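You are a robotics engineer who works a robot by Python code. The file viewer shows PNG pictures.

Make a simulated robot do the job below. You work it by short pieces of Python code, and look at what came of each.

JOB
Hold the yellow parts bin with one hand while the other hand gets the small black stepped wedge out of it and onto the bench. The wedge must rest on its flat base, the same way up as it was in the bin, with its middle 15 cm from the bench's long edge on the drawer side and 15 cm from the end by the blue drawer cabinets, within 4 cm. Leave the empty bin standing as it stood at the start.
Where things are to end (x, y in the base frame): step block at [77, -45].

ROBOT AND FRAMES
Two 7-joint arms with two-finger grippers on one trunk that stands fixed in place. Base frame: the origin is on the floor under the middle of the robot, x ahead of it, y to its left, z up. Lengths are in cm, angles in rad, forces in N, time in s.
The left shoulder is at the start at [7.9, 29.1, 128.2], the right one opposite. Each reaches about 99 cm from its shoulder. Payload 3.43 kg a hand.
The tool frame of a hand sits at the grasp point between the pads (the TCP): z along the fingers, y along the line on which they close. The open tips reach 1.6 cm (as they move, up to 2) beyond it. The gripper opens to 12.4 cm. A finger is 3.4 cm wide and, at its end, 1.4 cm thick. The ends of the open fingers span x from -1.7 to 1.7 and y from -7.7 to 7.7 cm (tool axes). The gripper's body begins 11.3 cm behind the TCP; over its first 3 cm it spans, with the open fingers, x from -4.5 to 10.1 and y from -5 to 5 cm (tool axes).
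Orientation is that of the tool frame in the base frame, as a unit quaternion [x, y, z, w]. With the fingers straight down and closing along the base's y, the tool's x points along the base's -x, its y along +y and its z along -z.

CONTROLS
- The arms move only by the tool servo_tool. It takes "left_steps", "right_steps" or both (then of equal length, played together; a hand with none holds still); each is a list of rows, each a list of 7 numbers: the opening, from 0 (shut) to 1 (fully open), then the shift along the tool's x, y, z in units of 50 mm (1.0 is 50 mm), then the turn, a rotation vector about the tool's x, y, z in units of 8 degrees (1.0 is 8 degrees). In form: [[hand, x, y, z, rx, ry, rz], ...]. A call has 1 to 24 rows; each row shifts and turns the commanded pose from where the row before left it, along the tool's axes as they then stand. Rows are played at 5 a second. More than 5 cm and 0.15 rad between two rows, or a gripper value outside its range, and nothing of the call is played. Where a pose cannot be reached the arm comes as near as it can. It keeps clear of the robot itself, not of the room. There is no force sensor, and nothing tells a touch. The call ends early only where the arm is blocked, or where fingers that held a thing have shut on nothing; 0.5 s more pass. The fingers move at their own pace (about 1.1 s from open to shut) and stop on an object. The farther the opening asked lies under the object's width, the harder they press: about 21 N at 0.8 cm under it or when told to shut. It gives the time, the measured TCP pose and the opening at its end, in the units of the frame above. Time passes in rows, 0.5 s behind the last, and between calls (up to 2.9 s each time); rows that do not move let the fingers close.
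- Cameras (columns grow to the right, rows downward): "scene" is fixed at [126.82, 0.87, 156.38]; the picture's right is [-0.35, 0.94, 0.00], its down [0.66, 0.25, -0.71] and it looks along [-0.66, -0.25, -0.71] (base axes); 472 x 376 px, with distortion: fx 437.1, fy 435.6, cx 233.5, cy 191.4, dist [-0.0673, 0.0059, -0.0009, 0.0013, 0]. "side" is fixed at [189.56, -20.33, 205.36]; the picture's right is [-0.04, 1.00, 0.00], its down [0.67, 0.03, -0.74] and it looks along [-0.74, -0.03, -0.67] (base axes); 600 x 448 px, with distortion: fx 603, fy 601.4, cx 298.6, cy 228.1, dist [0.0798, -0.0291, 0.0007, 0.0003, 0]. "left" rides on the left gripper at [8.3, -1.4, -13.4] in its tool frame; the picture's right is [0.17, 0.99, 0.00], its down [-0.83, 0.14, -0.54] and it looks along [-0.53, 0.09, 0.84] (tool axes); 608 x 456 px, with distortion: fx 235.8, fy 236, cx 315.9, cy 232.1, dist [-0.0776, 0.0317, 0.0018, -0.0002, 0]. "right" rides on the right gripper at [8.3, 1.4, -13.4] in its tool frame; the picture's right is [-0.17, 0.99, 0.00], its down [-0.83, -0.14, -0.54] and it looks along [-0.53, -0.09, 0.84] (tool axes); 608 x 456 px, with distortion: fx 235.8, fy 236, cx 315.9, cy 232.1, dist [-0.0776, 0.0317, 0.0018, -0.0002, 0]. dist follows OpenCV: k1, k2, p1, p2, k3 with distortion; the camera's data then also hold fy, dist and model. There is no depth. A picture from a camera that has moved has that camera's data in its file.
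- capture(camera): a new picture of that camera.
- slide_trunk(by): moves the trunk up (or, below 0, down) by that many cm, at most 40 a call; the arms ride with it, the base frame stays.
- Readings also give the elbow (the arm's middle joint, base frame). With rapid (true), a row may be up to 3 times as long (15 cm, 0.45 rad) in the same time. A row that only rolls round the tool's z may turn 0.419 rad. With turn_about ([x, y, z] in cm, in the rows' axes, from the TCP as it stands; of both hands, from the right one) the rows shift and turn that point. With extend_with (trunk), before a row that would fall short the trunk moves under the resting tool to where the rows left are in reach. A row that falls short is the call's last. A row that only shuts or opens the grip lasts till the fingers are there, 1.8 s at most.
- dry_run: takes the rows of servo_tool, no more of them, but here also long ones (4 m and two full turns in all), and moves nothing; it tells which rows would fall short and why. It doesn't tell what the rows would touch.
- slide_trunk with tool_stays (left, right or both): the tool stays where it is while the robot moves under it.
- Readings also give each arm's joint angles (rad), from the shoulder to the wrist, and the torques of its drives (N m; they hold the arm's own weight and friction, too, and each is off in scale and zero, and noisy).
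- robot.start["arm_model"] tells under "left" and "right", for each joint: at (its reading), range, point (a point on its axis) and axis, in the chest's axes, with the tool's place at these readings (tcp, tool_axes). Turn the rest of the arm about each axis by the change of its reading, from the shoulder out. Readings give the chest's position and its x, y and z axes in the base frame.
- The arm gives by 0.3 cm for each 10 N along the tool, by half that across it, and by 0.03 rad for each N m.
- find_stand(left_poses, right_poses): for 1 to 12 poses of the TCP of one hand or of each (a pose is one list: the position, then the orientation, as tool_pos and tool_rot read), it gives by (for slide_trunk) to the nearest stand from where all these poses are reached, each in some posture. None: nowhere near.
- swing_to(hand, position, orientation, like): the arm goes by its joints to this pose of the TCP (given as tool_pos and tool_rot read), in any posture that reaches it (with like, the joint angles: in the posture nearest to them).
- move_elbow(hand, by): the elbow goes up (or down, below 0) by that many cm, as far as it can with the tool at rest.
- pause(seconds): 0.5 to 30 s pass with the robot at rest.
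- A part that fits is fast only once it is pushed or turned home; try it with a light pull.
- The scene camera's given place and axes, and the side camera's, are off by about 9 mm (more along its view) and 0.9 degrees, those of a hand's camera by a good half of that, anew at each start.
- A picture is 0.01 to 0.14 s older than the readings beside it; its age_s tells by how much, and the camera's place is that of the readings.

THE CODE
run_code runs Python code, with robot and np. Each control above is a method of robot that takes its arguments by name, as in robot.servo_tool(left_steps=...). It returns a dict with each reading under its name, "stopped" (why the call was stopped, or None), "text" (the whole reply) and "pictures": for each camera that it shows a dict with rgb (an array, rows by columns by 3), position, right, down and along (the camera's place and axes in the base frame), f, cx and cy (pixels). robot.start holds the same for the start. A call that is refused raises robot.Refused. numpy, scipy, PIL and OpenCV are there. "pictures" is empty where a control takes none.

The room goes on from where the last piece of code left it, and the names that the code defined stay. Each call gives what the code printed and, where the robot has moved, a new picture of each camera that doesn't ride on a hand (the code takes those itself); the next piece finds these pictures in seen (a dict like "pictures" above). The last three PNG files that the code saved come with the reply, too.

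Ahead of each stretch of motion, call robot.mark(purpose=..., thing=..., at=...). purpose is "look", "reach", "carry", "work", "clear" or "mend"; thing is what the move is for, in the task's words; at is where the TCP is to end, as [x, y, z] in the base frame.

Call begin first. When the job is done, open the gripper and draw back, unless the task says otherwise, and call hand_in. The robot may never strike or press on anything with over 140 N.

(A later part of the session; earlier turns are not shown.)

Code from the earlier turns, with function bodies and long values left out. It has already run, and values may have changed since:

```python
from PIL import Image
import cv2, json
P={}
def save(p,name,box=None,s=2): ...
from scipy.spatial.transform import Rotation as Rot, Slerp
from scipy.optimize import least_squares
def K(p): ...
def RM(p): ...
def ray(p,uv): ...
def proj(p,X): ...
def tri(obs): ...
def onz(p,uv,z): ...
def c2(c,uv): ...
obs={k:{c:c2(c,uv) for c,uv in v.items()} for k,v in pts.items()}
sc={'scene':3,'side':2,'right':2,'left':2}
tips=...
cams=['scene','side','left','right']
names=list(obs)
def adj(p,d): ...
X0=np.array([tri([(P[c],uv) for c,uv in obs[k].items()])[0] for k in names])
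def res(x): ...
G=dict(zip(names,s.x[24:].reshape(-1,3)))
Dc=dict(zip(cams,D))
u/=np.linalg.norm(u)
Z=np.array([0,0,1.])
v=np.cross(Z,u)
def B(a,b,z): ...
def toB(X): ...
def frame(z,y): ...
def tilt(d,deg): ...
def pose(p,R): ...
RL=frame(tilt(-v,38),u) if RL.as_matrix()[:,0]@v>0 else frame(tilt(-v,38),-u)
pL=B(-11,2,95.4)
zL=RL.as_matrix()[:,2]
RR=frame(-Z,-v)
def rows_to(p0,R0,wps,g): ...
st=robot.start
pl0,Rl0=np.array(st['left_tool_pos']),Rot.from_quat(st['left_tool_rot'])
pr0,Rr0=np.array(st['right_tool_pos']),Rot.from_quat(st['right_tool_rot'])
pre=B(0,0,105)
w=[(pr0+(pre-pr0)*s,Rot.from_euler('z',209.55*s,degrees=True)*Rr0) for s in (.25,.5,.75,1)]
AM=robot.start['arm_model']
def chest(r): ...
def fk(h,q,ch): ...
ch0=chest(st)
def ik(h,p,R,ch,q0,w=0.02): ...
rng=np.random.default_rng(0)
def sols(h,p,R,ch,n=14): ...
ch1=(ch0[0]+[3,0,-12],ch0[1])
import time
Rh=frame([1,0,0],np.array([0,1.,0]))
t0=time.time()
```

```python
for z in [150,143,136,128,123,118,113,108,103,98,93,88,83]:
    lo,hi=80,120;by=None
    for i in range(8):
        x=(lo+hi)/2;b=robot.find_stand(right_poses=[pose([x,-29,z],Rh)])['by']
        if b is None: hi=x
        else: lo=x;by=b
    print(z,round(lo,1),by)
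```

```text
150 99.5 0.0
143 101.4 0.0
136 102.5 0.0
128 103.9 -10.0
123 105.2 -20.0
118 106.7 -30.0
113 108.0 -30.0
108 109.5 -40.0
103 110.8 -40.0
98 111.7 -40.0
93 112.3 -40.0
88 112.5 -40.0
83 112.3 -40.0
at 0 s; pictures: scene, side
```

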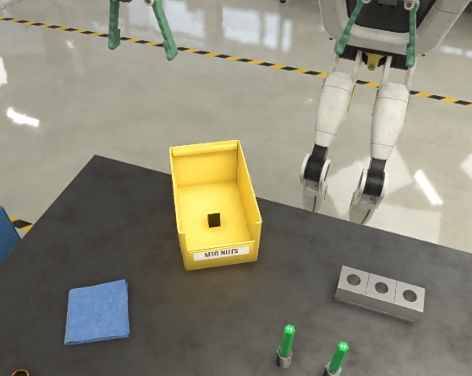

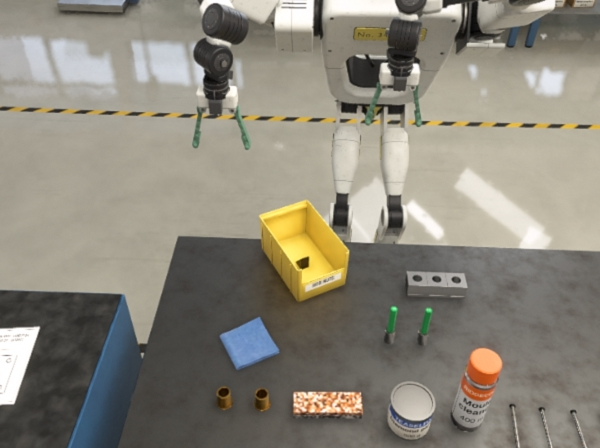

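```python
def chest_at(by):
    x=np.interp(-by,[0,10,20,30,40],[7.9,9.8,12,14.7,17.5]);pit=np.radians(28.4-by*.35)
    R=Rot.from_euler('y',pit).as_matrix();return np.array([x,0,128.3+by])-R@[2,0,0],R
qf=np.array([-.5,2.5,.9,1.3,-1.2,.5,-1.3])
for by in [-10,-20,-30]:
  ch=chest_at(by)
  for t in [0,10,15,20,25]:
    R=frame(tilt(u,t),-v);o=[]
    for p in [B(0,0,87.3),B(0,0,102),np.array([77,-45,87.])]:
        q,e,m=ik('right',p,R,ch,qf);o.append(f'{q} {e:.1f}')
    print(by,t,*o)
```

```text
-10 0 [-0.98  2.57  1.54  1.4  -1.41  0.02 -1.26] 6.3 [-0.67  2.57  1.42  1.44 -1.47  0.26 -1.21] 7.3 [-0.94  2.57  1.4   0.8  -1.43  0.12 -1.85] 3.8
-10 10 [-0.99  2.57  1.55  1.42 -1.34 -0.04 -1.24] 2.6 [-0.72  2.57  1.52  1.44 -1.47  0.16 -1.2 ] 3.5 [-0.91  2.57  1.29  0.78 -1.29  0.27 -1.84] 0.3
-10 15 [-1.    2.57  1.55  1.44 -1.3  -0.08 -1.24] 0.8 [-0.72  2.57  1.53  1.45 -1.43  0.13 -1.19] 1.7 [-0.73  2.51  0.83  1.06 -0.88  0.48 -1.51] 0.0
-10 20 [-0.82  2.55  1.22  1.54 -1.01  0.02 -1.11] 0.0 [-0.7   2.56  1.49  1.48 -1.36  0.12 -1.15] 0.0 [-0.7   2.44  0.81  1.17 -0.76  0.42 -1.46] 0.0
-10 25 [-0.7   2.55  0.98  1.65 -0.77  0.01 -1.02] 0.0 [-0.48  2.53  1.1   1.64 -1.    0.2  -1.  ] 0.0 [-0.7   2.36  0.84  1.25 -0.68  0.35 -1.45] 0.0
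-20 0 [-0.68  2.57  1.44  1.48 -1.47  0.21 -1.17] 5.7 [-0.37  2.57  1.31  1.48 -1.47  0.45 -1.17] 8.2 [-0.63  2.57  1.14  0.92 -1.47  0.35 -1.77] 3.1
-20 10 [-0.73  2.57  1.53  1.49 -1.46  0.1  -1.16] 2.0 [-0.41  2.57  1.39  1.47 -1.47  0.36 -1.16] 4.3 [-0.5   2.56  0.83  1.03 -1.15  0.58 -1.6 ] 0.0
-20 15 [-0.74  2.57  1.54  1.51 -1.42  0.07 -1.14] 0.1 [-0.43  2.57  1.44  1.47 -1.47  0.31 -1.15] 2.3 [-0.49  2.46  0.9   1.15 -1.09  0.49 -1.56] 0.0
-20 20 [-0.5   2.54  1.14  1.66 -1.06  0.17 -0.99] 0.0 [-0.46  2.57  1.49  1.48 -1.47  0.26 -1.14] 0.4 [-0.47  2.37  0.92  1.26 -1.    0.42 -1.51] 0.0
-20 25 [-0.4   2.53  0.95  1.76 -0.85  0.13 -0.91] 0.0 [-0.27  2.54  1.17  1.62 -1.15  0.35 -1.  ] 0.0 [-0.47  2.29  0.94  1.35 -0.93  0.36 -1.49] 0.0
-30 0 [-0.37  2.57  1.32  1.55 -1.47  0.41 -1.11] 5.9 [-0.09  2.57  1.22  1.51 -1.47  0.62 -1.16] 9.8 [-0.3   2.57  0.92  1.05 -1.47  0.55 -1.71] 3.5
-30 10 [-0.4   2.57  1.4   1.55 -1.47  0.32 -1.09] 2.1 [-0.11  2.57  1.29  1.49 -1.47  0.54 -1.15] 5.8 [-0.27  2.57  0.84  1.05 -1.33  0.65 -1.68] 0.0
-30 15 [-0.43  2.57  1.45  1.56 -1.47  0.27 -1.07] 0.2 [-0.13  2.57  1.33  1.48 -1.47  0.5  -1.14] 3.8 [-0.25  2.46  0.92  1.17 -1.28  0.55 -1.61] 0.0
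-30 20 [-0.25  2.54  1.16  1.7  -1.16  0.33 -0.95] 0.0 [-0.15  2.57  1.38  1.48 -1.47  0.46 -1.13] 1.9 [-0.24  2.36  0.97  1.28 -1.21  0.48 -1.55] 0.0
-30 25 [-0.17  2.5   1.04  1.8  -1.    0.28 -0.88] 0.0 [-0.17  2.57  1.43  1.48 -1.47  0.41 -1.11] 0.0 [-0.24  2.27  1.01  1.37 -1.14  0.42 -1.52] 0.0
at 0 s; pictures: none, as the robot has not moved
```

```python
qn=np.array([2.55,.2,-2.3,1.2,-1.1,.6,-1.2])
for by in [-12,-16]:
  ch=chest_at(by)
  for t in [4,8]:
    R=frame(tilt(u,t),-v);print(by,t)
    Rp=Rot.from_euler('z',-20,degrees=True)*R
    for p,S,c in [(B(-3,0,103-by),R,ch0),(B(0,0,87.3),R,ch),(B(-1,0,103),R,ch),(np.array([75,-41,102.]),Rp,ch),(np.array([77,-45,87.]),Rp,ch)]:
        q,e,m=ik('right',p,S,c,qn);print('   ',q,round(e,2),round(m,2),fk('right',q,c)[0][3])
R=frame(tilt(u,7),-v)
qR,e,m=ik('right',B(-3,0,116),R,ch0,qn);q0=np.array(st['right_joint angles'])
for s in np.linspace(0,1,9):
    a,b=fk('right',q0+(qR-q0)*s,ch0);print(a[-1],a[5],a[3],b[:,2])
qL,e,m=ik('left',pL-10*zL+12*Z,RL,ch0,np.array([2.25,-.2,-1.67,1.3,-.9,-.1,2.07]));print(qL,e,m);q0=np.array(st['left_joint angles'])
for s in np.linspace(0,1,9):
    a,b=fk('left',q0+(qL-q0)*s,ch0);print(a[-1],a[5],a[3],b[:,2])
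```

```text
-12 4
    [ 2.68  0.27 -2.27  1.19 -1.24  0.71 -1.23] 0.0 0.23 [ 40.   -36.82 148.21]
    [ 2.51  0.3  -2.26  1.28 -1.04  0.47 -1.07] 0.0 0.3 [ 45.94 -37.97 128.03]
    [ 2.67  0.3  -2.06  1.16 -1.42  0.56 -1.29] 0.0 0.04 [ 43.46 -37.82 133.94]
    [ 2.65  0.36 -2.41  0.84 -1.35  0.76 -1.35] 0.0 0.12 [ 43.46 -40.49 132.35]
    [ 2.4   0.41 -2.4   0.77 -1.12  0.66 -1.3 ] 0.0 0.17 [ 45.75 -42.54 123.32]
-12 8
    [ 2.65  0.36 -2.14  1.27 -1.27  0.57 -1.2 ] 0.0 0.2 [ 39.64 -40.2  147.16]
    [ 2.54  0.35 -2.29  1.39 -0.94  0.4  -1.01] 0.0 0.28 [ 45.09 -39.88 128.93]
    [ 2.61  0.4  -1.88  1.24 -1.46  0.41 -1.26] 0.0 0.0 [ 43.37 -41.13 132.07]
    [ 2.67  0.47 -2.26  0.99 -1.33  0.59 -1.27] 0.0 0.14 [ 41.82 -44.28 132.52]
    [ 2.43  0.51 -2.3   0.93 -1.08  0.51 -1.24] 0.0 0.26 [ 44.08 -45.95 124.12]
-16 4
    [ 2.71  0.23 -2.27  1.1  -1.33  0.77 -1.32] 0.0 0.13 [ 39.47 -35.38 149.52]
    [ 2.58  0.33 -2.19  1.31 -1.14  0.47 -1.1 ] 0.0 0.33 [ 45.93 -38.97 125.77]
    [ 2.77  0.28 -2.09  1.14 -1.46  0.64 -1.32] 0.0 0.01 [ 43.08 -37.11 132.43]
    [ 2.73  0.33 -2.44  0.79 -1.44  0.82 -1.42] 0.0 0.03 [ 43.76 -39.48 130.12]
    [ 2.53  0.43 -2.45  0.86 -1.12  0.69 -1.26] 0.0 0.12 [ 45.49 -43.27 122.73]
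-16 8
    [ 2.68  0.33 -2.09  1.18 -1.38  0.6  -1.29] 0.0 0.09 [ 39.29 -39.1  148.32]
    [ 2.52  0.42 -2.03  1.38 -1.2   0.32 -1.11] 0.0 0.27 [ 45.58 -42.2  123.75]
    [ 2.74  0.37 -1.97  1.24 -1.45  0.52 -1.26] 0.0 0.01 [ 42.69 -40.38 131.44]
    [ 2.72  0.46 -2.19  0.92 -1.47  0.57 -1.36] 0.0 0.0 [ 42.3  -43.81 129.67]
    [ 2.54  0.53 -2.33  0.99 -1.12  0.53 -1.23] 0.0 0.24 [ 43.86 -46.55 122.98]
[ 53.98 -46.07 112.86] [ 53.95 -46.09 137.37] [ 26.97 -55.48 148.98] [ 0.  0. -1.]
[ 49.36 -58.78 114.03] [ 46.42 -61.6  138.19] [ 16.65 -62.11 146.26] [ 0.12  0.12 -0.99]
[ 45.47 -63.16 108.57] [ 40.25 -70.68 131.3 ] [ 10.53 -66.27 138.34] [ 0.21  0.31 -0.93]
[ 46.43 -58.96 101.02] [ 40.41 -71.75 121.03] [ 10.82 -67.58 128.79] [ 0.25  0.52 -0.82]
[ 51.34 -48.61  96.45] [ 46.95 -65.56 113.59] [ 17.18 -65.99 121.79] [ 0.18  0.69 -0.7 ]
[ 56.72 -36.38  96.55] [ 55.93 -54.77 112.71] [ 26.86 -61.77 120.44] [ 0.03  0.75 -0.66]
[ 60.77 -26.72  99.89] [ 63.15 -42.88 118.15] [ 35.94 -55.44 125.61] [-0.1   0.66 -0.75]
[ 64.61 -22.68 105.59] [ 66.75 -32.87 127.77] [ 40.85 -47.68 135.77] [-0.09  0.42 -0.91]
[ 69.26 -24.73 116.  ] [ 66.67 -26.21 140.32] [ 39.61 -39.14 147.79] [ 0.11  0.06 -0.99]
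[ 2.27 -0.08 -1.43  1.42 -1.13 -0.12  2.04] 4.7046439429425725e-06 0.3226125352382033
[ 43.33   0.57 114.87] [ 43.35   0.59 139.37] [ 38.97  28.96 151.17] [-0. -0. -1.]
[ 45.06  -2.99 114.57] [ 44.19  -0.84 138.96] [ 40.11  28.18 149.51] [ 0.04 -0.09 -1.  ]
[ 46.77  -6.43 114.45] [ 45.05  -2.2  138.52] [ 41.15  27.41 147.79] [ 0.07 -0.17 -0.98]
[ 48.5   -9.7  114.49] [ 45.94  -3.47 138.04] [ 42.09  26.64 146.  ] [ 0.1  -0.25 -0.96]
[ 50.29 -12.73 114.64] [ 46.85  -4.65 137.51] [ 42.91  25.88 144.17] [ 0.14 -0.33 -0.93]
[ 52.15 -15.48 114.86] [ 47.8   -5.74 136.91] [ 43.63  25.12 142.3 ] [ 0.18 -0.4  -0.9 ]
[ 54.1  -17.89 115.08] [ 48.78  -6.74 136.24] [ 44.23  24.37 140.39] [ 0.22 -0.46 -0.86]
[ 56.15 -19.94 115.25] [ 49.79  -7.65 135.47] [ 44.72  23.62 138.45] [ 0.26 -0.5  -0.83]
[ 58.28 -21.58 115.28] [ 50.83  -8.47 134.58] [ 45.08  22.88 136.49] [ 0.3  -0.54 -0.79]
at 0 s; pictures: none, as the robot has not moved
```

```python
RR=frame(tilt(u,6),-v)
pRs=np.array([66,-30.5,115.5])
qR,e,m=ik('right',pRs,RR,ch0,np.array([2.7,.5,-2.25,1.3,-1.2,.55,-1.2]));print(qR,e,m)
robot.mark(purpose='reach',thing='black stepped wedge',at=pRs.tolist())
try:
    r=robot.swing_to(hand='right',position=pRs.tolist(),orientation=RR.as_quat().tolist(),like=qR.tolist());print(r['text'])
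except robot.Refused as ex: print('refused',ex)
```

```text
[ 2.7   0.49 -2.16  1.39 -1.32  0.56 -1.25] 1.8942566822450155e-06 0.1493764819334089
time: 9.2
left_tool_pos: [43.38, 0.67, 114.69]
left_tool_rot: [0.0, 1.0, 0.0, -0.001]
left_grip_width: 12.41
left_joint angles: [2.714, 0.077, -1.726, 1.873, -1.262, 0.585, -2.875]
left_joint torques: [19.25, 5.16, 6.94, -2.3, -0.17, 0.03, -0.11]
left_elbow: [39.01, 28.86, 150.99]
right_tool_pos: [66.01, -30.55, 115.62]
right_tool_rot: [0.966, 0.254, 0.049, -0.011]
right_grip_width: 12.38
right_joint angles: [2.707, 0.489, -2.161, 1.389, -1.318, 0.56, -1.25]
right_joint torques: [24.33, -4.27, 11.92, -4.33, 0.13, -0.39, 0.1]
right_elbow: [37.27, -45.41, 147.96]
trunk travel left (down, up): [-43.8, 15.2]
chest position: [6.09, 0.02, 129.27]
chest axes: [[0.8799, 0.0, -0.4752], [0.0, 1.0, -0.0001], [0.4752, 0.0, 0.8799]]
at 9 s; pictures: scene, side
```

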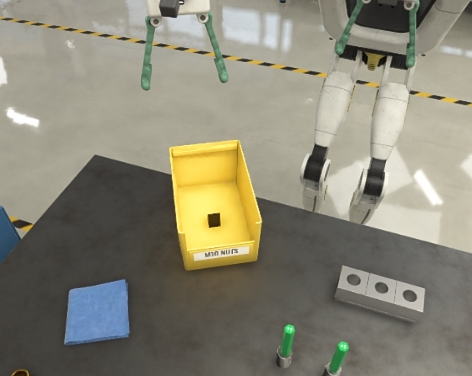

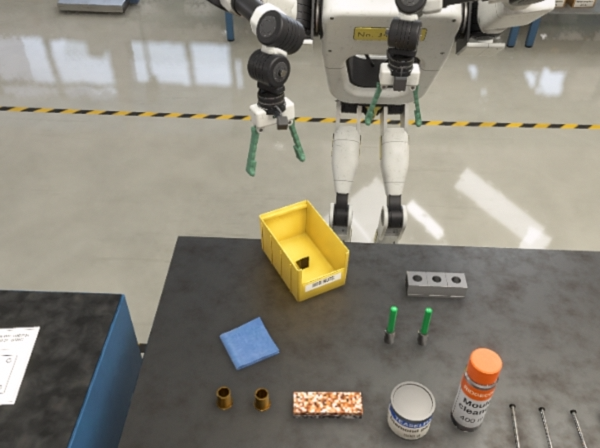

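```python
R1=robot.capture(camera='right')['pictures']['right']; save(R1,'right.png'); S1=seen
RL=frame(tilt(-v,38),u);zL=RL.as_matrix()[:,2]
pLs=pL-14*zL+3*v+10*Z
qL,e,m=ik('left',pLs,RL,ch0,np.array([2.25,-.1,-1.6,1.4,-.95,-.1,2.07]));print(pLs,qL,e,m)
robot.mark(purpose='reach',thing='yellow parts bin',at=pLs.tolist())
try:
    r=robot.swing_to(hand='left',position=pLs.tolist(),orientation=RL.as_quat().tolist(),like=qL.tolist());print(r['text'])
    L1=robot.capture(camera='left')['pictures']['left']; save(L1,'left.png')
except robot.Refused as ex: print('refused',ex)
```

```text
[ 55.59 -16.83 116.43] [ 2.31  0.05 -1.43  1.65 -1.15 -0.11  2.16] 5.2785884905495805e-06 0.31877922701296924
time: 17.7
left_tool_pos: [55.58, -16.92, 116.46]
left_tool_rot: [0.476, 0.817, -0.164, 0.28]
left_grip_width: 12.41
left_joint angles: [2.327, 0.051, -1.445, 1.656, -1.133, -0.099, 2.169]
left_joint torques: [23.36, 2.34, 9.78, -0.67, 1.12, -0.26, -0.14]
left_elbow: [45.28, 27.84, 138.56]
right_tool_pos: [66.02, -30.52, 115.6]
right_tool_rot: [0.966, 0.254, 0.049, -0.012]
right_grip_width: 12.38
right_joint angles: [2.709, 0.489, -2.159, 1.389, -1.319, 0.562, -1.25]
right_joint torques: [24.36, -3.73, 12.22, -4.34, 0.22, -0.29, 0.07]
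right_elbow: [37.46, -45.06, 147.69]
trunk travel left (down, up): [-43.8, 15.2]
chest position: [6.19, -0.04, 129.14]
chest axes: [[0.8792, 0.0, -0.4764], [0.0, 1.0, -0.0001], [0.4764, 0.0001, 0.8792]]
at 18 s; pictures: scene, side, right.png, left.png
```

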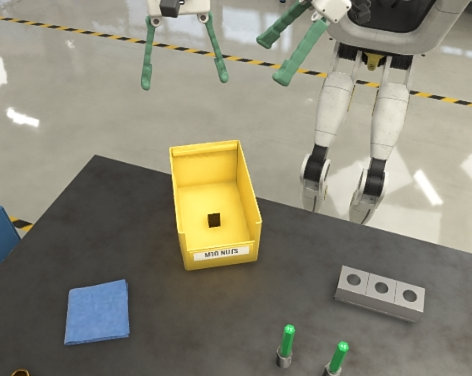

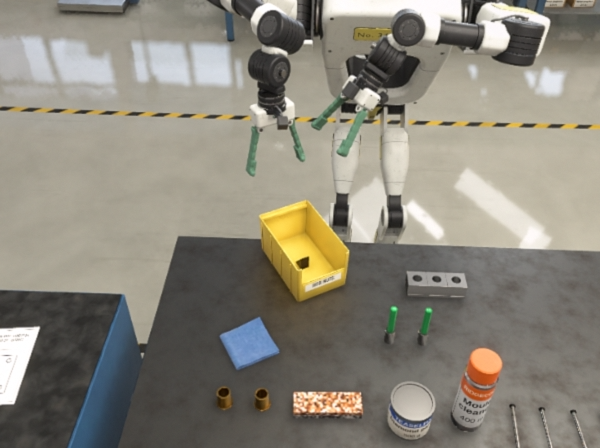

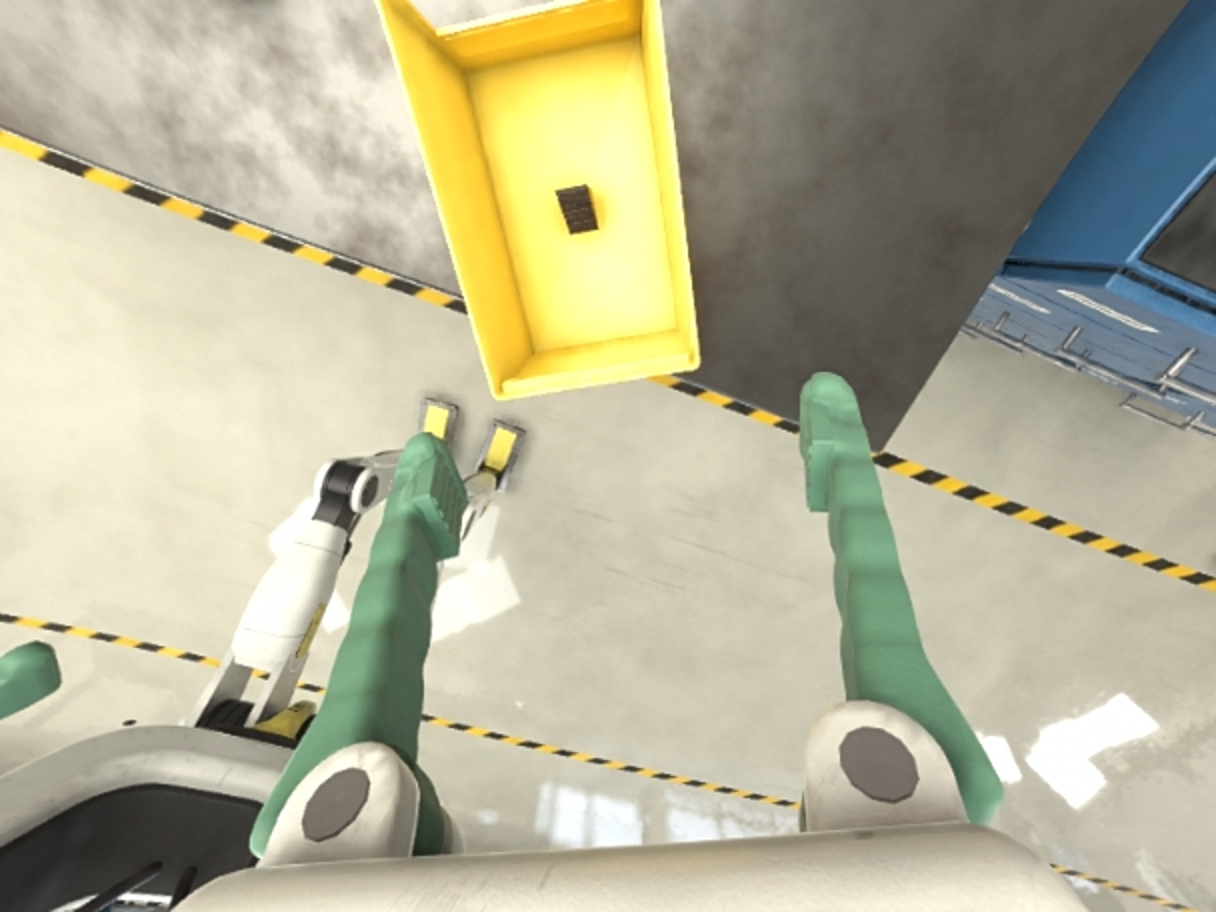

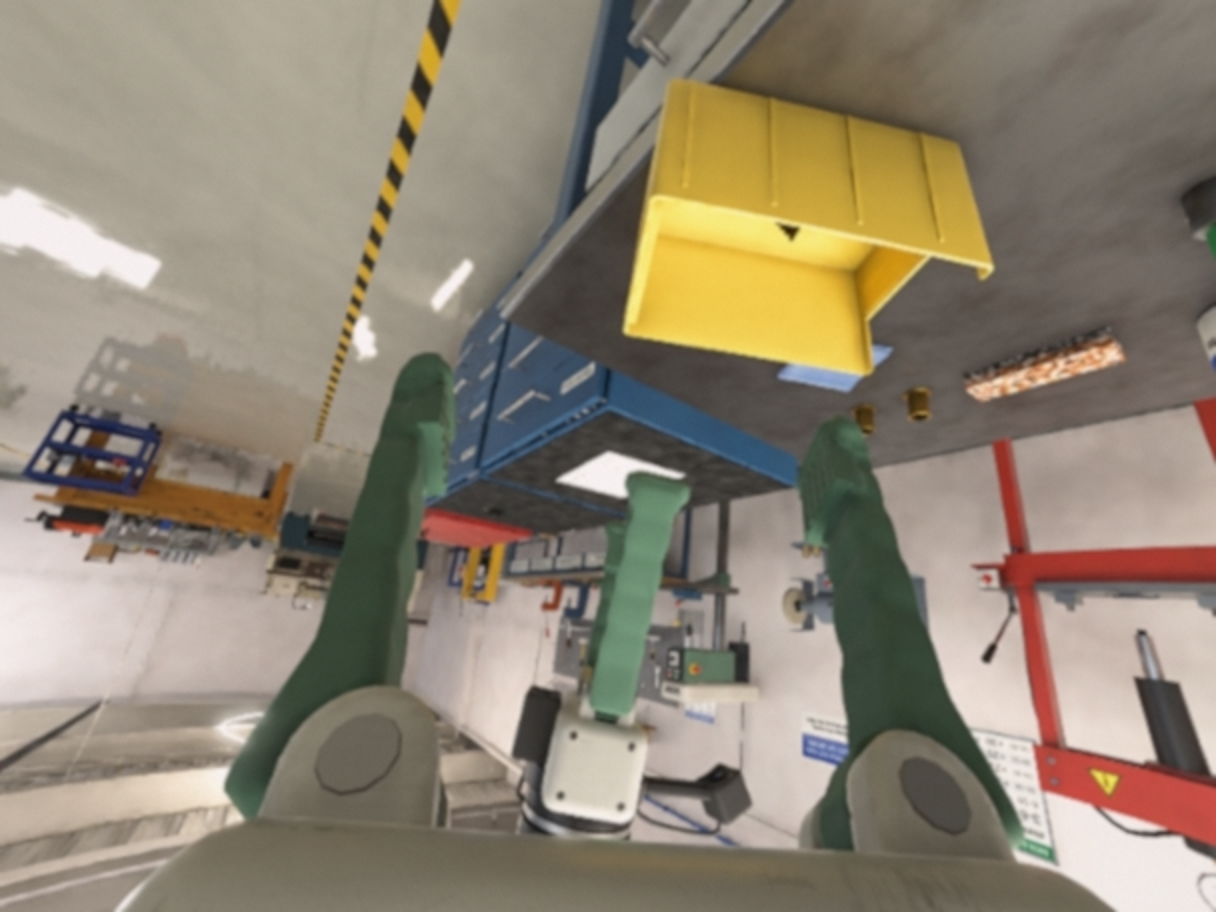

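```python
S2=seen
robot.mark(purpose='reach',thing='yellow parts bin',at=(pLs-10*Z).tolist())
r=robot.slide_trunk(by=-10);print(r['text'])
L2=robot.capture(camera='left')['pictures']['left']; R2=robot.capture(camera='right')['pictures']['right']
def over(p,c,name,pts,box=None,s=2):
    q=adj(p,Dc[c]);im=Image.fromarray(p['rgb']);b=box or (0,0,im.width,im.height);im=im.crop(b)
    a=np.array(im.resize((int(im.width*s),int(im.height*s)),Image.BICUBIC))
    for x in proj(q,pts): cv2.circle(a,tuple(int(round(k)) for k in np.clip((x+.5-b[:2])*s,-5000,5000)),3,(255,0,0),-1)
    Image.fromarray(a).save(name)
PT=[G[k] for k in ['A','B','C','D','F','G','w1','w2','corner']]
over(L2,'left','left.png',PT);over(R2,'right','right.png',PT)
```

```text
time: 19.5
left_tool_pos: [55.51, -16.94, 106.59]
left_tool_rot: [0.476, 0.816, -0.165, 0.282]
left_grip_width: 12.41
left_joint angles: [2.173, -0.019, -1.119, 1.655, -1.457, -0.321, 2.098]
left_joint torques: [22.88, 0.28, 8.89, 1.89, 1.23, -0.45, -0.1]
left_elbow: [47.8, 25.68, 120.66]
right_tool_pos: [65.97, -30.56, 105.72]
right_tool_rot: [0.966, 0.254, 0.052, -0.013]
right_grip_width: 12.38
right_joint angles: [2.717, 0.562, -1.957, 1.436, -1.463, 0.436, -1.255]
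right_joint torques: [23.48, -4.18, 13.32, -3.71, 0.18, -0.26, 0.09]
right_elbow: [39.35, -47.13, 135.45]
trunk travel left (down, up): [-33.8, 25.2]
chest position: [7.82, 0.01, 119.77]
chest axes: [[0.8304, -0.0001, -0.5571], [0.0, 1.0, -0.0001], [0.5571, 0.0, 0.8304]]
at 19 s; pictures: scene, side, left.png, right.png
```

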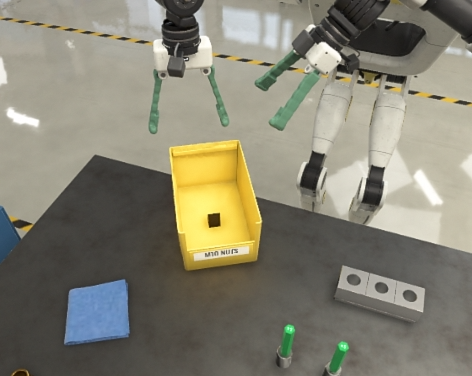

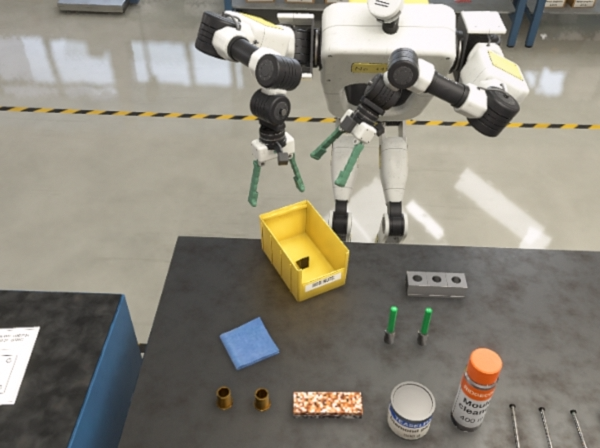

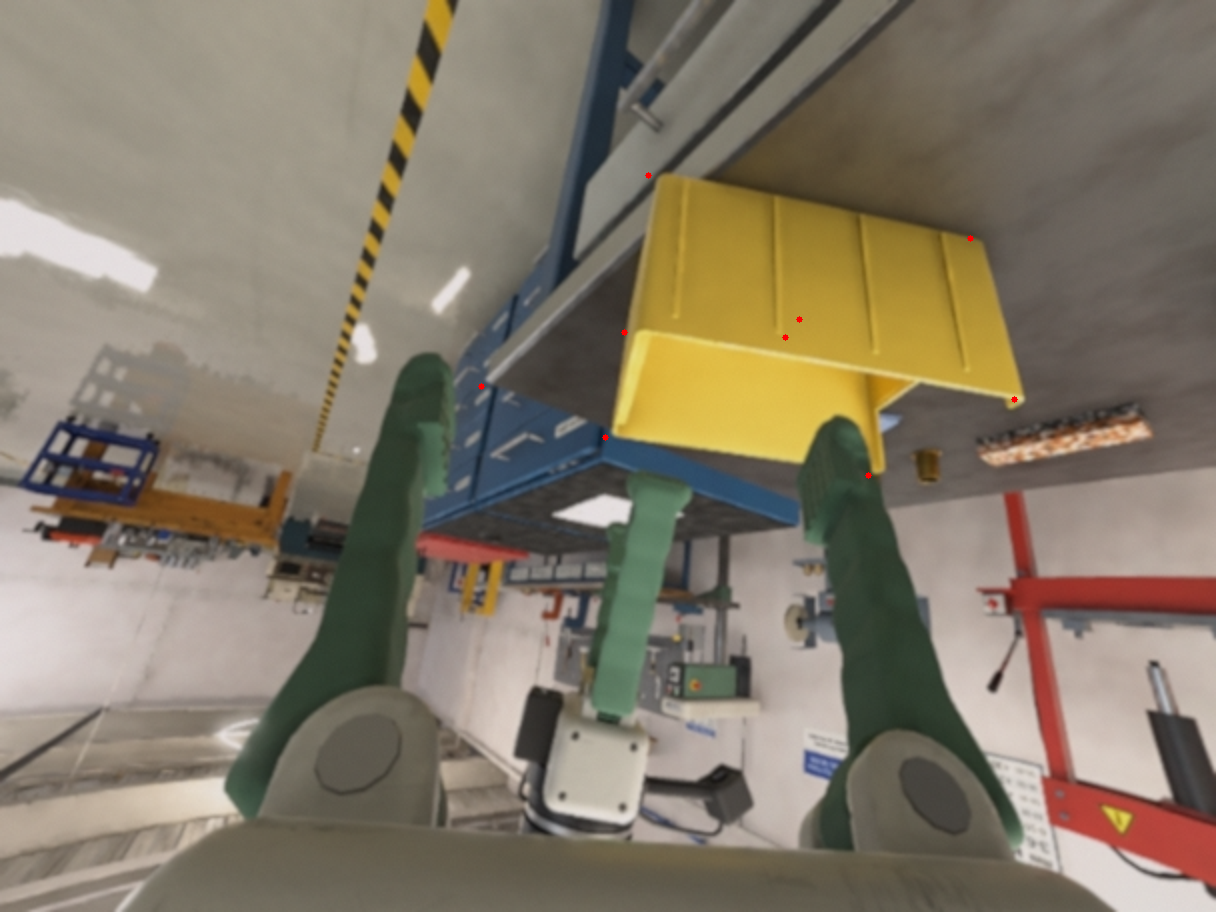

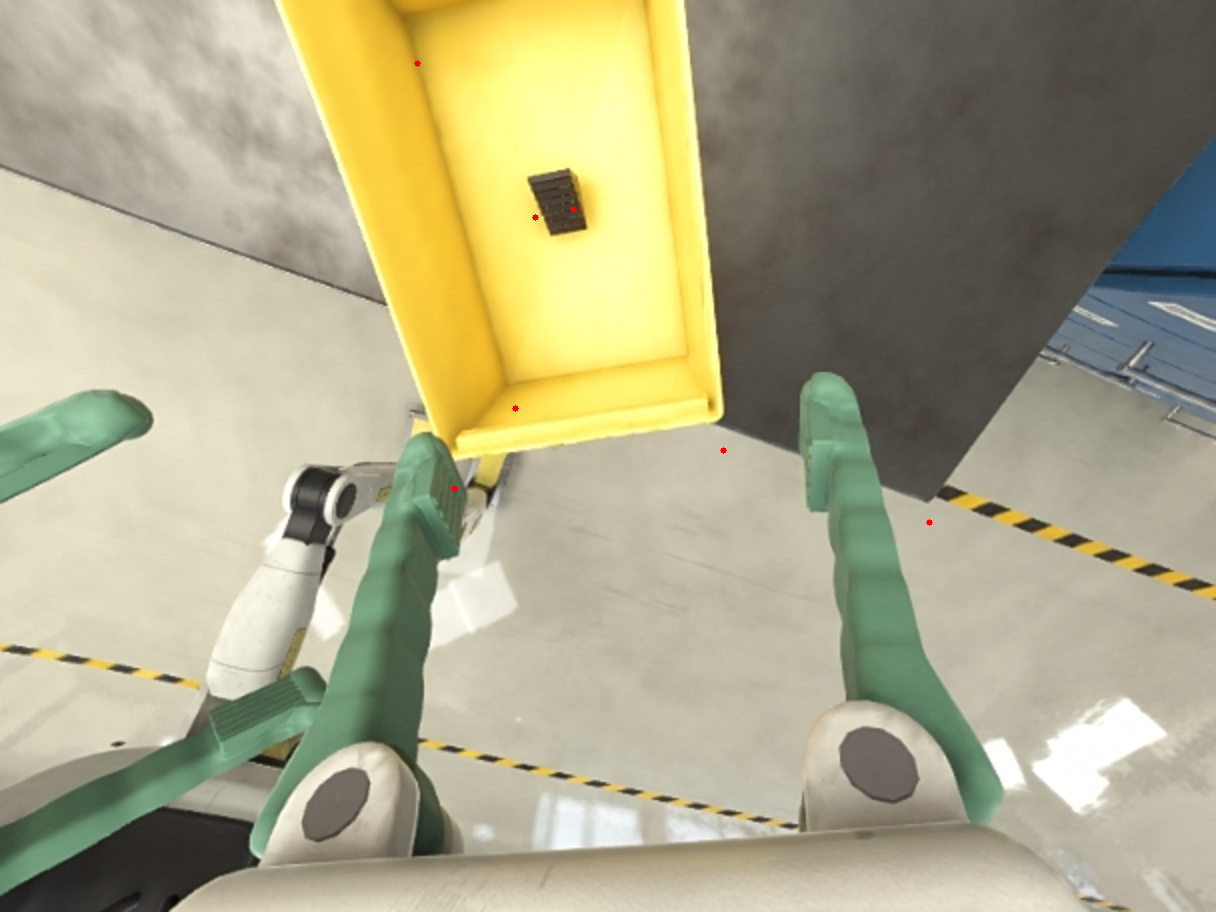

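```python
S3=seen; rs=r
views={c:(c,P[c]) for c in cams}
views.update(R1=('right',R1),R2=('right',R2),L1=('left',L1),L2=('left',L2))
new=dict(R1=dict(A=(700,368),B=(498,400),w1=(588,184),w2=(555,190),corner=(878,455)),
R2=dict(A=(723,420),B=(455,460),w1=(570,168),w2=(528,177),corner=(930,502)),
L1=dict(A=(623,334),B=(650,195),C=(994,267),D=(872,375),F=(960,142),G=(668,79),corner=(506,319)),
L2=dict(A=(613,435),B=(635,330),C=(1024,396),D=(884,475),F=(983,241),G=(660,173)))
for vn,d in new.items():
    for k,uv in d.items(): obs[k][vn]=(uv[0]/2-.5,uv[1]/2-.5)
def res(x):
    D=dict(zip(cams,x[:24].reshape(4,6)));X=x[24:].reshape(-1,3);Q={n:adj(p,D[c]) for n,(c,p) in views.items()};r=[]
    for i,c in enumerate(cams):
        s=1 if i<2 else .55
        r+=list(D[c][:3]/(np.array([.5,.5,.8])*s))+list(D[c][3:]/(np.radians(.55)*s))
    for k,Xk in zip(names,X):
        for c,uv in obs[k].items(): r+=list((proj(Q[c],Xk)[0]-uv)/.8)
    for T,vv in tips:
        for c,uv in vv.items(): r+=list((proj(Q[c],T)[0]-(np.array(uv)/sc[c]-.5))/2.5)
    g=dict(zip(names,X))
    for a,b in ['AB','BC','CD','EF','FG','GH',('H','corner'),('h1','h3'),('p1','p2')]: r.append((g[a][2]-g[b][2])/.2)
    return np.array(r)
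s=least_squares(res,np.r_[np.zeros(24),X0.ravel()],loss='soft_l1')
D=s.x[:24].reshape(4,6);print(D[:,:3],np.degrees(D[:,3:]),np.sqrt(np.mean(s.fun**2)))
G=dict(zip(names,s.x[24:].reshape(-1,3)))
Dc=dict(zip(cams,D)); Q={n:adj(p,Dc[c]) for n,(c,p) in views.items()}
C0=np.mean([G[k] for k in 'ABCD'],0);C0[2]=0
u=(G['C']+G['D']-G['A']-G['B']);u[2]=0;u/=np.linalg.norm(u);v=np.cross(Z,u)
print(C0,np.degrees(np.arctan2(u[1],u[0])))
for k in names[:11]: print(k,G[k],toB(G[k]))
PT=[G[k] for k in ['A','B','C','D','F','G','w1','w2','corner']]
over(R2,'right','right.png',PT,(210,65,380,245),6);over(L1,'left','left.png',PT,(300,30,420,180),7);over(L2,'left','left2.png',PT,(290,150,380,230),10)
```

```text
[[ 0.19  0.29 -1.29]
 [ 0.36  0.01  0.17]
 [ 0.08  0.64  0.28]
 [ 0.26  0.18 -0.25]] [[ 1.04 -0.36 -0.12]
 [ 0.16 -0.28  0.49]
 [ 0.56 -0.01 -0.16]
 [-0.45 -0.07  0.36]] 0.728229635292422
[ 72.74 -23.09   0.  ] 29.994618487002604
A [ 66.26 -35.3   97.64] [-11.71  -7.34  97.64]
B [ 58.94 -22.58  97.58] [-11.7    7.34  97.58]
C [ 78.98 -10.99  97.67] [11.46  7.36 97.67]
D [ 86.76 -23.49  97.79] [11.95 -7.36 97.79]
E [ 86.   -23.52  85.32] [11.27 -7.   85.32]
F [ 79.04 -11.39  85.33] [11.31  6.98 85.33]
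G [ 59.43 -22.71  85.34] [-11.33   6.99  85.34]
H [ 66.49 -34.86  85.27] [-11.29  -7.07  85.27]
w1 [ 74.55 -23.42  89.74] [ 1.4  -1.19 89.74]
w2 [ 73.35 -21.32  89.71] [ 1.42  1.23 89.71]
corner [ 62.13 -59.51  85.06] [-27.39 -26.23  85.06]
at 19 s; pictures: right.png, left.png, left2.png
```

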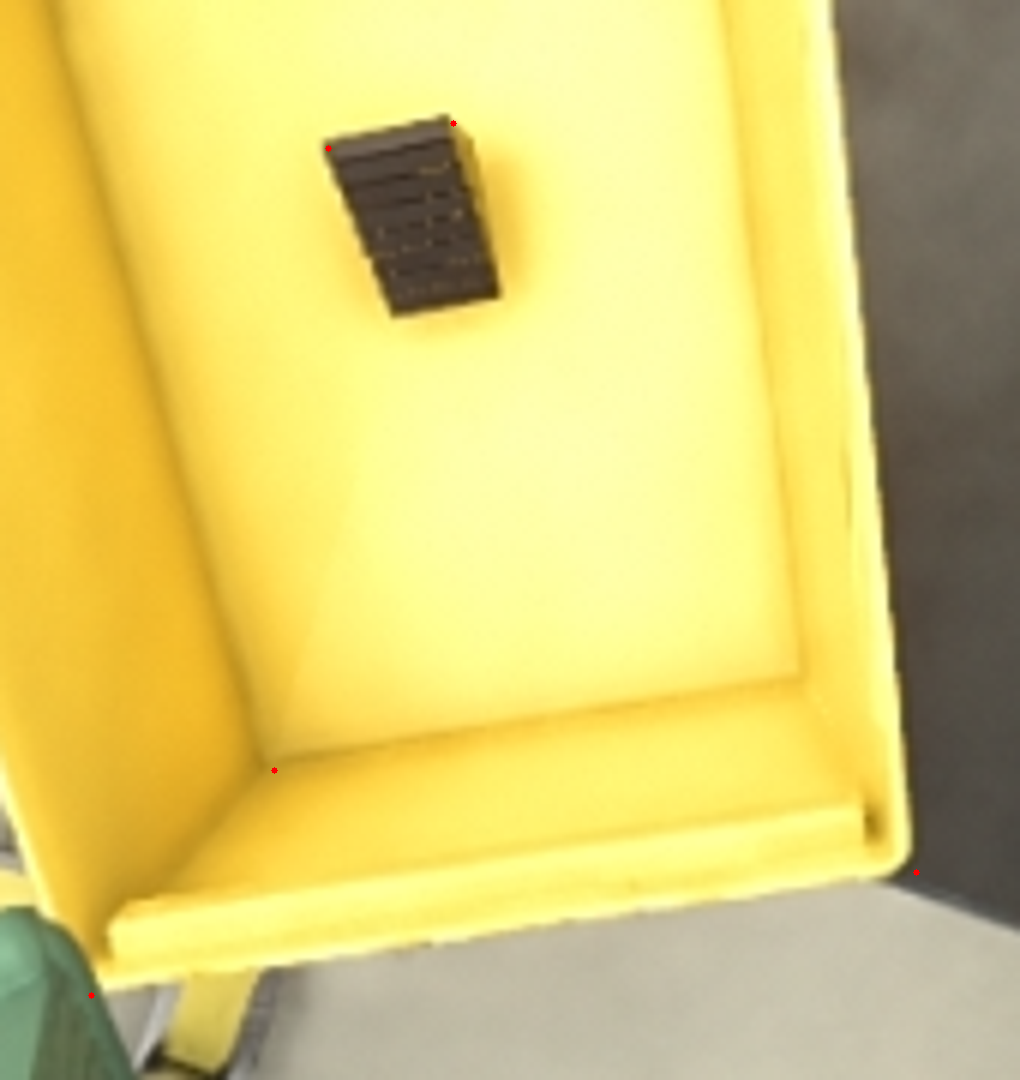

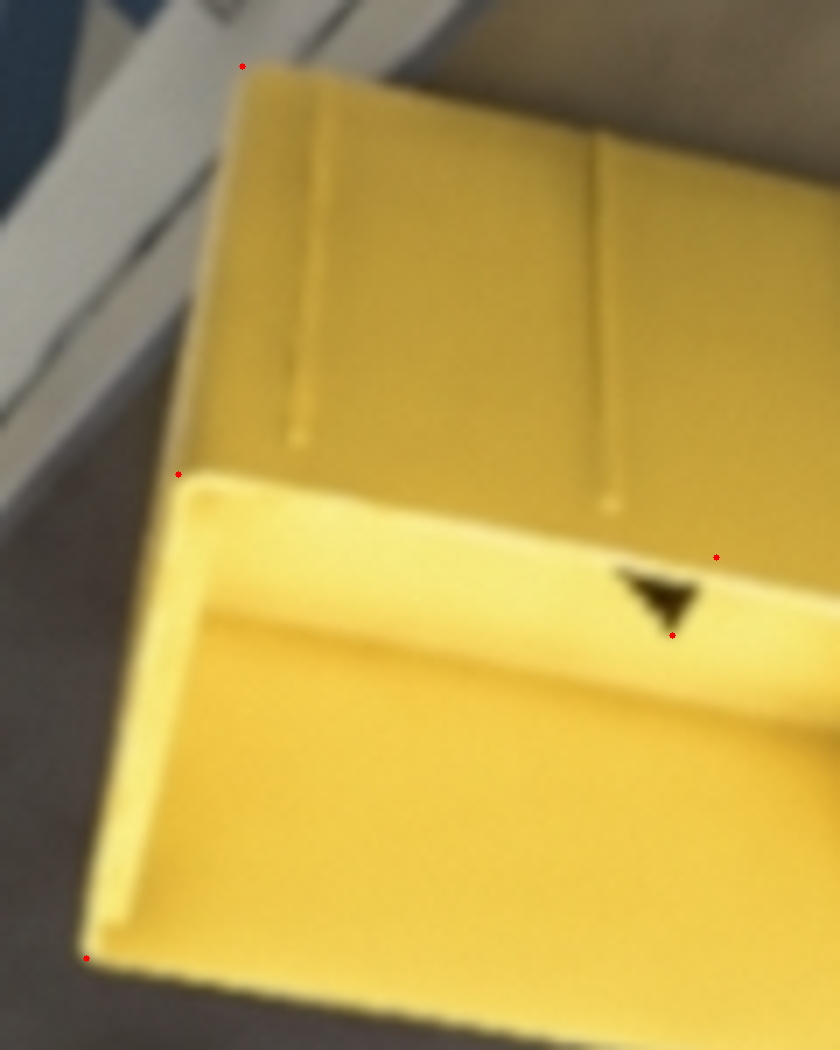

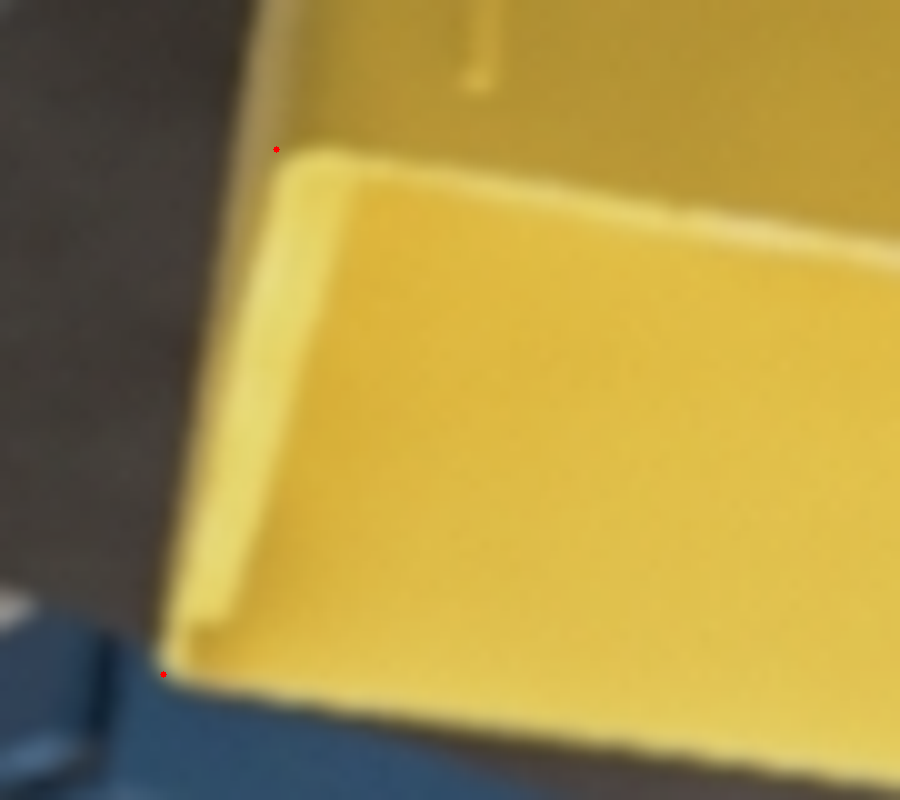

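```python
def cp(uv,box,s): return (box[0]+uv[0]/s-.5,box[1]+uv[1]/s-.5)
X,e=tri([(Q['R2'],cp((862,795),(210,65),6)),(Q['L1'],cp((128,925),(300,30),7)),(Q['L2'],cp((228,625),(290,150),10))]);print('ledge',toB(X),e)
print('outer',toB(onz(Q['R2'],cp((500,932),(210,65),6),97.62)),toB(onz(Q['L2'],cp((222,400),(290,150),10),97.62)))
for uv in [(392,319),(499,297)]: print('toe',toB(onz(Q['R2'],cp(uv,(210,65),6),85.7)))
def cur(r,h): return np.array(r[h+'_tool_pos']),Rot.from_quat(r[h+'_tool_rot'])
from scipy.special import comb
def bez(cps,n,ease=True):
    cps=np.array(cps,float);k=len(cps)-1;t=np.linspace(0,1,400)[:,None]
    c=sum(comb(k,i)*t**i*(1-t)**(k-i)*cps[i] for i in range(k+1))
    L=np.r_[0,np.cumsum(np.linalg.norm(np.diff(c,axis=0),axis=1))];s=np.arange(1,n+1)/n
    if ease: s=.3*s+.7*(3*s**2-2*s**3)
    return np.array([np.interp(s*L[-1],L,c[:,j]) for j in range(3)]).T,s
def path(cps,Ra,Rb,n,fr=1.):
    p,s=bez(cps,n);sl=Slerp([0,1],Rot.concatenate([Ra,Rb]));return [(a,sl(min(1,b/fr))) for a,b in zip(p,s)]
RL=frame(tilt(-v,38),u);zL=RL.as_matrix()[:,2];pL=B(-11.15,2.5,96.1)
RR=frame(tilt(u,6),-v);zR=RR.as_matrix()[:,2];pW=B(0.3,0,87.9)
pl,Rl=cur(rs,'left');pr,Rr=cur(rs,'right');n=11
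g=np.maximum(.42,1-np.arange(1,n+1)*.12)
ls=rows_to(pl,Rl,path([pl,pL-9*zL,pL-5*zL,pL],Rl,RL,n),g)
pre=pW-15*zR
rsx=rows_to(pr,Rr,path([pr,pW-18*zR,pre],Rr,RR,n),g)
print(robot.dry_run(left_steps=ls,right_steps=rsx)['text'])
Rp=Rot.from_euler('z',-25,degrees=True)*RR
rr=rows_to(pr,Rr,[(pre,RR),(pW,RR),(pW+15*Z,RR),(np.array([76,-41,102.]),Rp),(np.array([77,-45,87.5]),Rp)],.42)
ll=rows_to(pl,Rl,[(pL,RL)]*5,[.42,.1,.1,.1,.1])
print(robot.dry_run(left_steps=ll,right_steps=rr)['text'])
```

```text
ledge [-10.69  -6.71  96.85] [np.float64(0.2016712295192115), np.float64(0.09995360410110869), np.float64(0.10194994670900794)]
outer [-11.67  -0.19  97.62] [-11.7    1.91  97.62]
toe [-1.59  1.45 85.7 ]
toe [-1.57 -0.99 85.7 ]
every row is in reach
every row is in reach
at 19 s; pictures: scene, side
```

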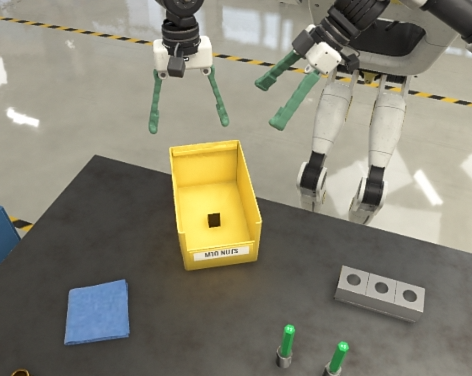

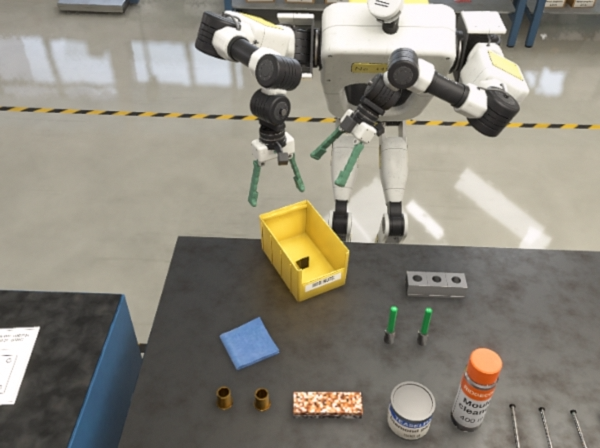

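```python
pL=B(-11.18,2.5,96.1);pW=B(0.3,0.1,87.9);pre=pW-15*zR
g=np.maximum(.42,1-np.arange(1,n+1)*.2)
ls=rows_to(pl,Rl,path([pl,pL-9*zL,pL-5*zL,pL],Rl,RL,n),np.maximum(.36,1-np.arange(1,n+1)*.2))
rsx=rows_to(pr,Rr,path([pr,pW-18*zR,pre],Rr,RR,n),g)
robot.mark(purpose='reach',thing='yellow parts bin',at=pL.tolist())
r=robot.servo_tool(left_steps=ls,right_steps=rsx);print(r['text']);print(toB(r['left_tool_pos']),toB(r['right_tool_pos']))
L3=robot.capture(camera='left')['pictures']['left']; R3=robot.capture(camera='right')['pictures']['right']
over(L3,'left','left.png',PT+[r['left_tool_pos']]);over(R3,'right','right.png',PT+[r['right_tool_pos'],r['left_tool_pos']])
```

```text
time: 22.2
left_tool_pos: [61.82, -26.25, 95.9]
left_tool_rot: [0.474, 0.819, -0.161, 0.28]
left_grip_width: 4.52
left_joint angles: [2.164, -0.213, -1.461, 1.203, -1.045, -0.251, 1.843]
left_joint torques: [23.95, 0.99, 9.16, 2.39, 1.36, -0.22, -0.04]
left_elbow: [46.62, 17.75, 119.02]
right_tool_pos: [71.54, -23.68, 102.47]
right_tool_rot: [0.965, 0.259, 0.048, -0.013]
right_grip_width: 5.25
right_joint angles: [2.679, 0.311, -2.131, 1.201, -1.285, 0.562, -1.229]
right_joint torques: [26.8, -1.01, 11.71, -4.37, 0.32, -0.37, 0.08]
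right_elbow: [42.72, -38.33, 135.8]
left joints allow a turn about the tool's z of: [0.175, -1.396]
right joints allow a turn about the tool's z of: [4.189, -1.92]
trunk travel left (down, up): [-33.8, 25.2]
chest position: [7.85, -0.01, 119.75]
chest axes: [[0.8302, 0.0001, -0.5574], [0.0, 1.0, 0.0001], [0.5574, -0.0001, 0.8302]]
[-11.03   2.72  95.9 ] [ -1.33   0.09 102.47]
at 22 s; pictures: scene, side, left.png, right.png
```

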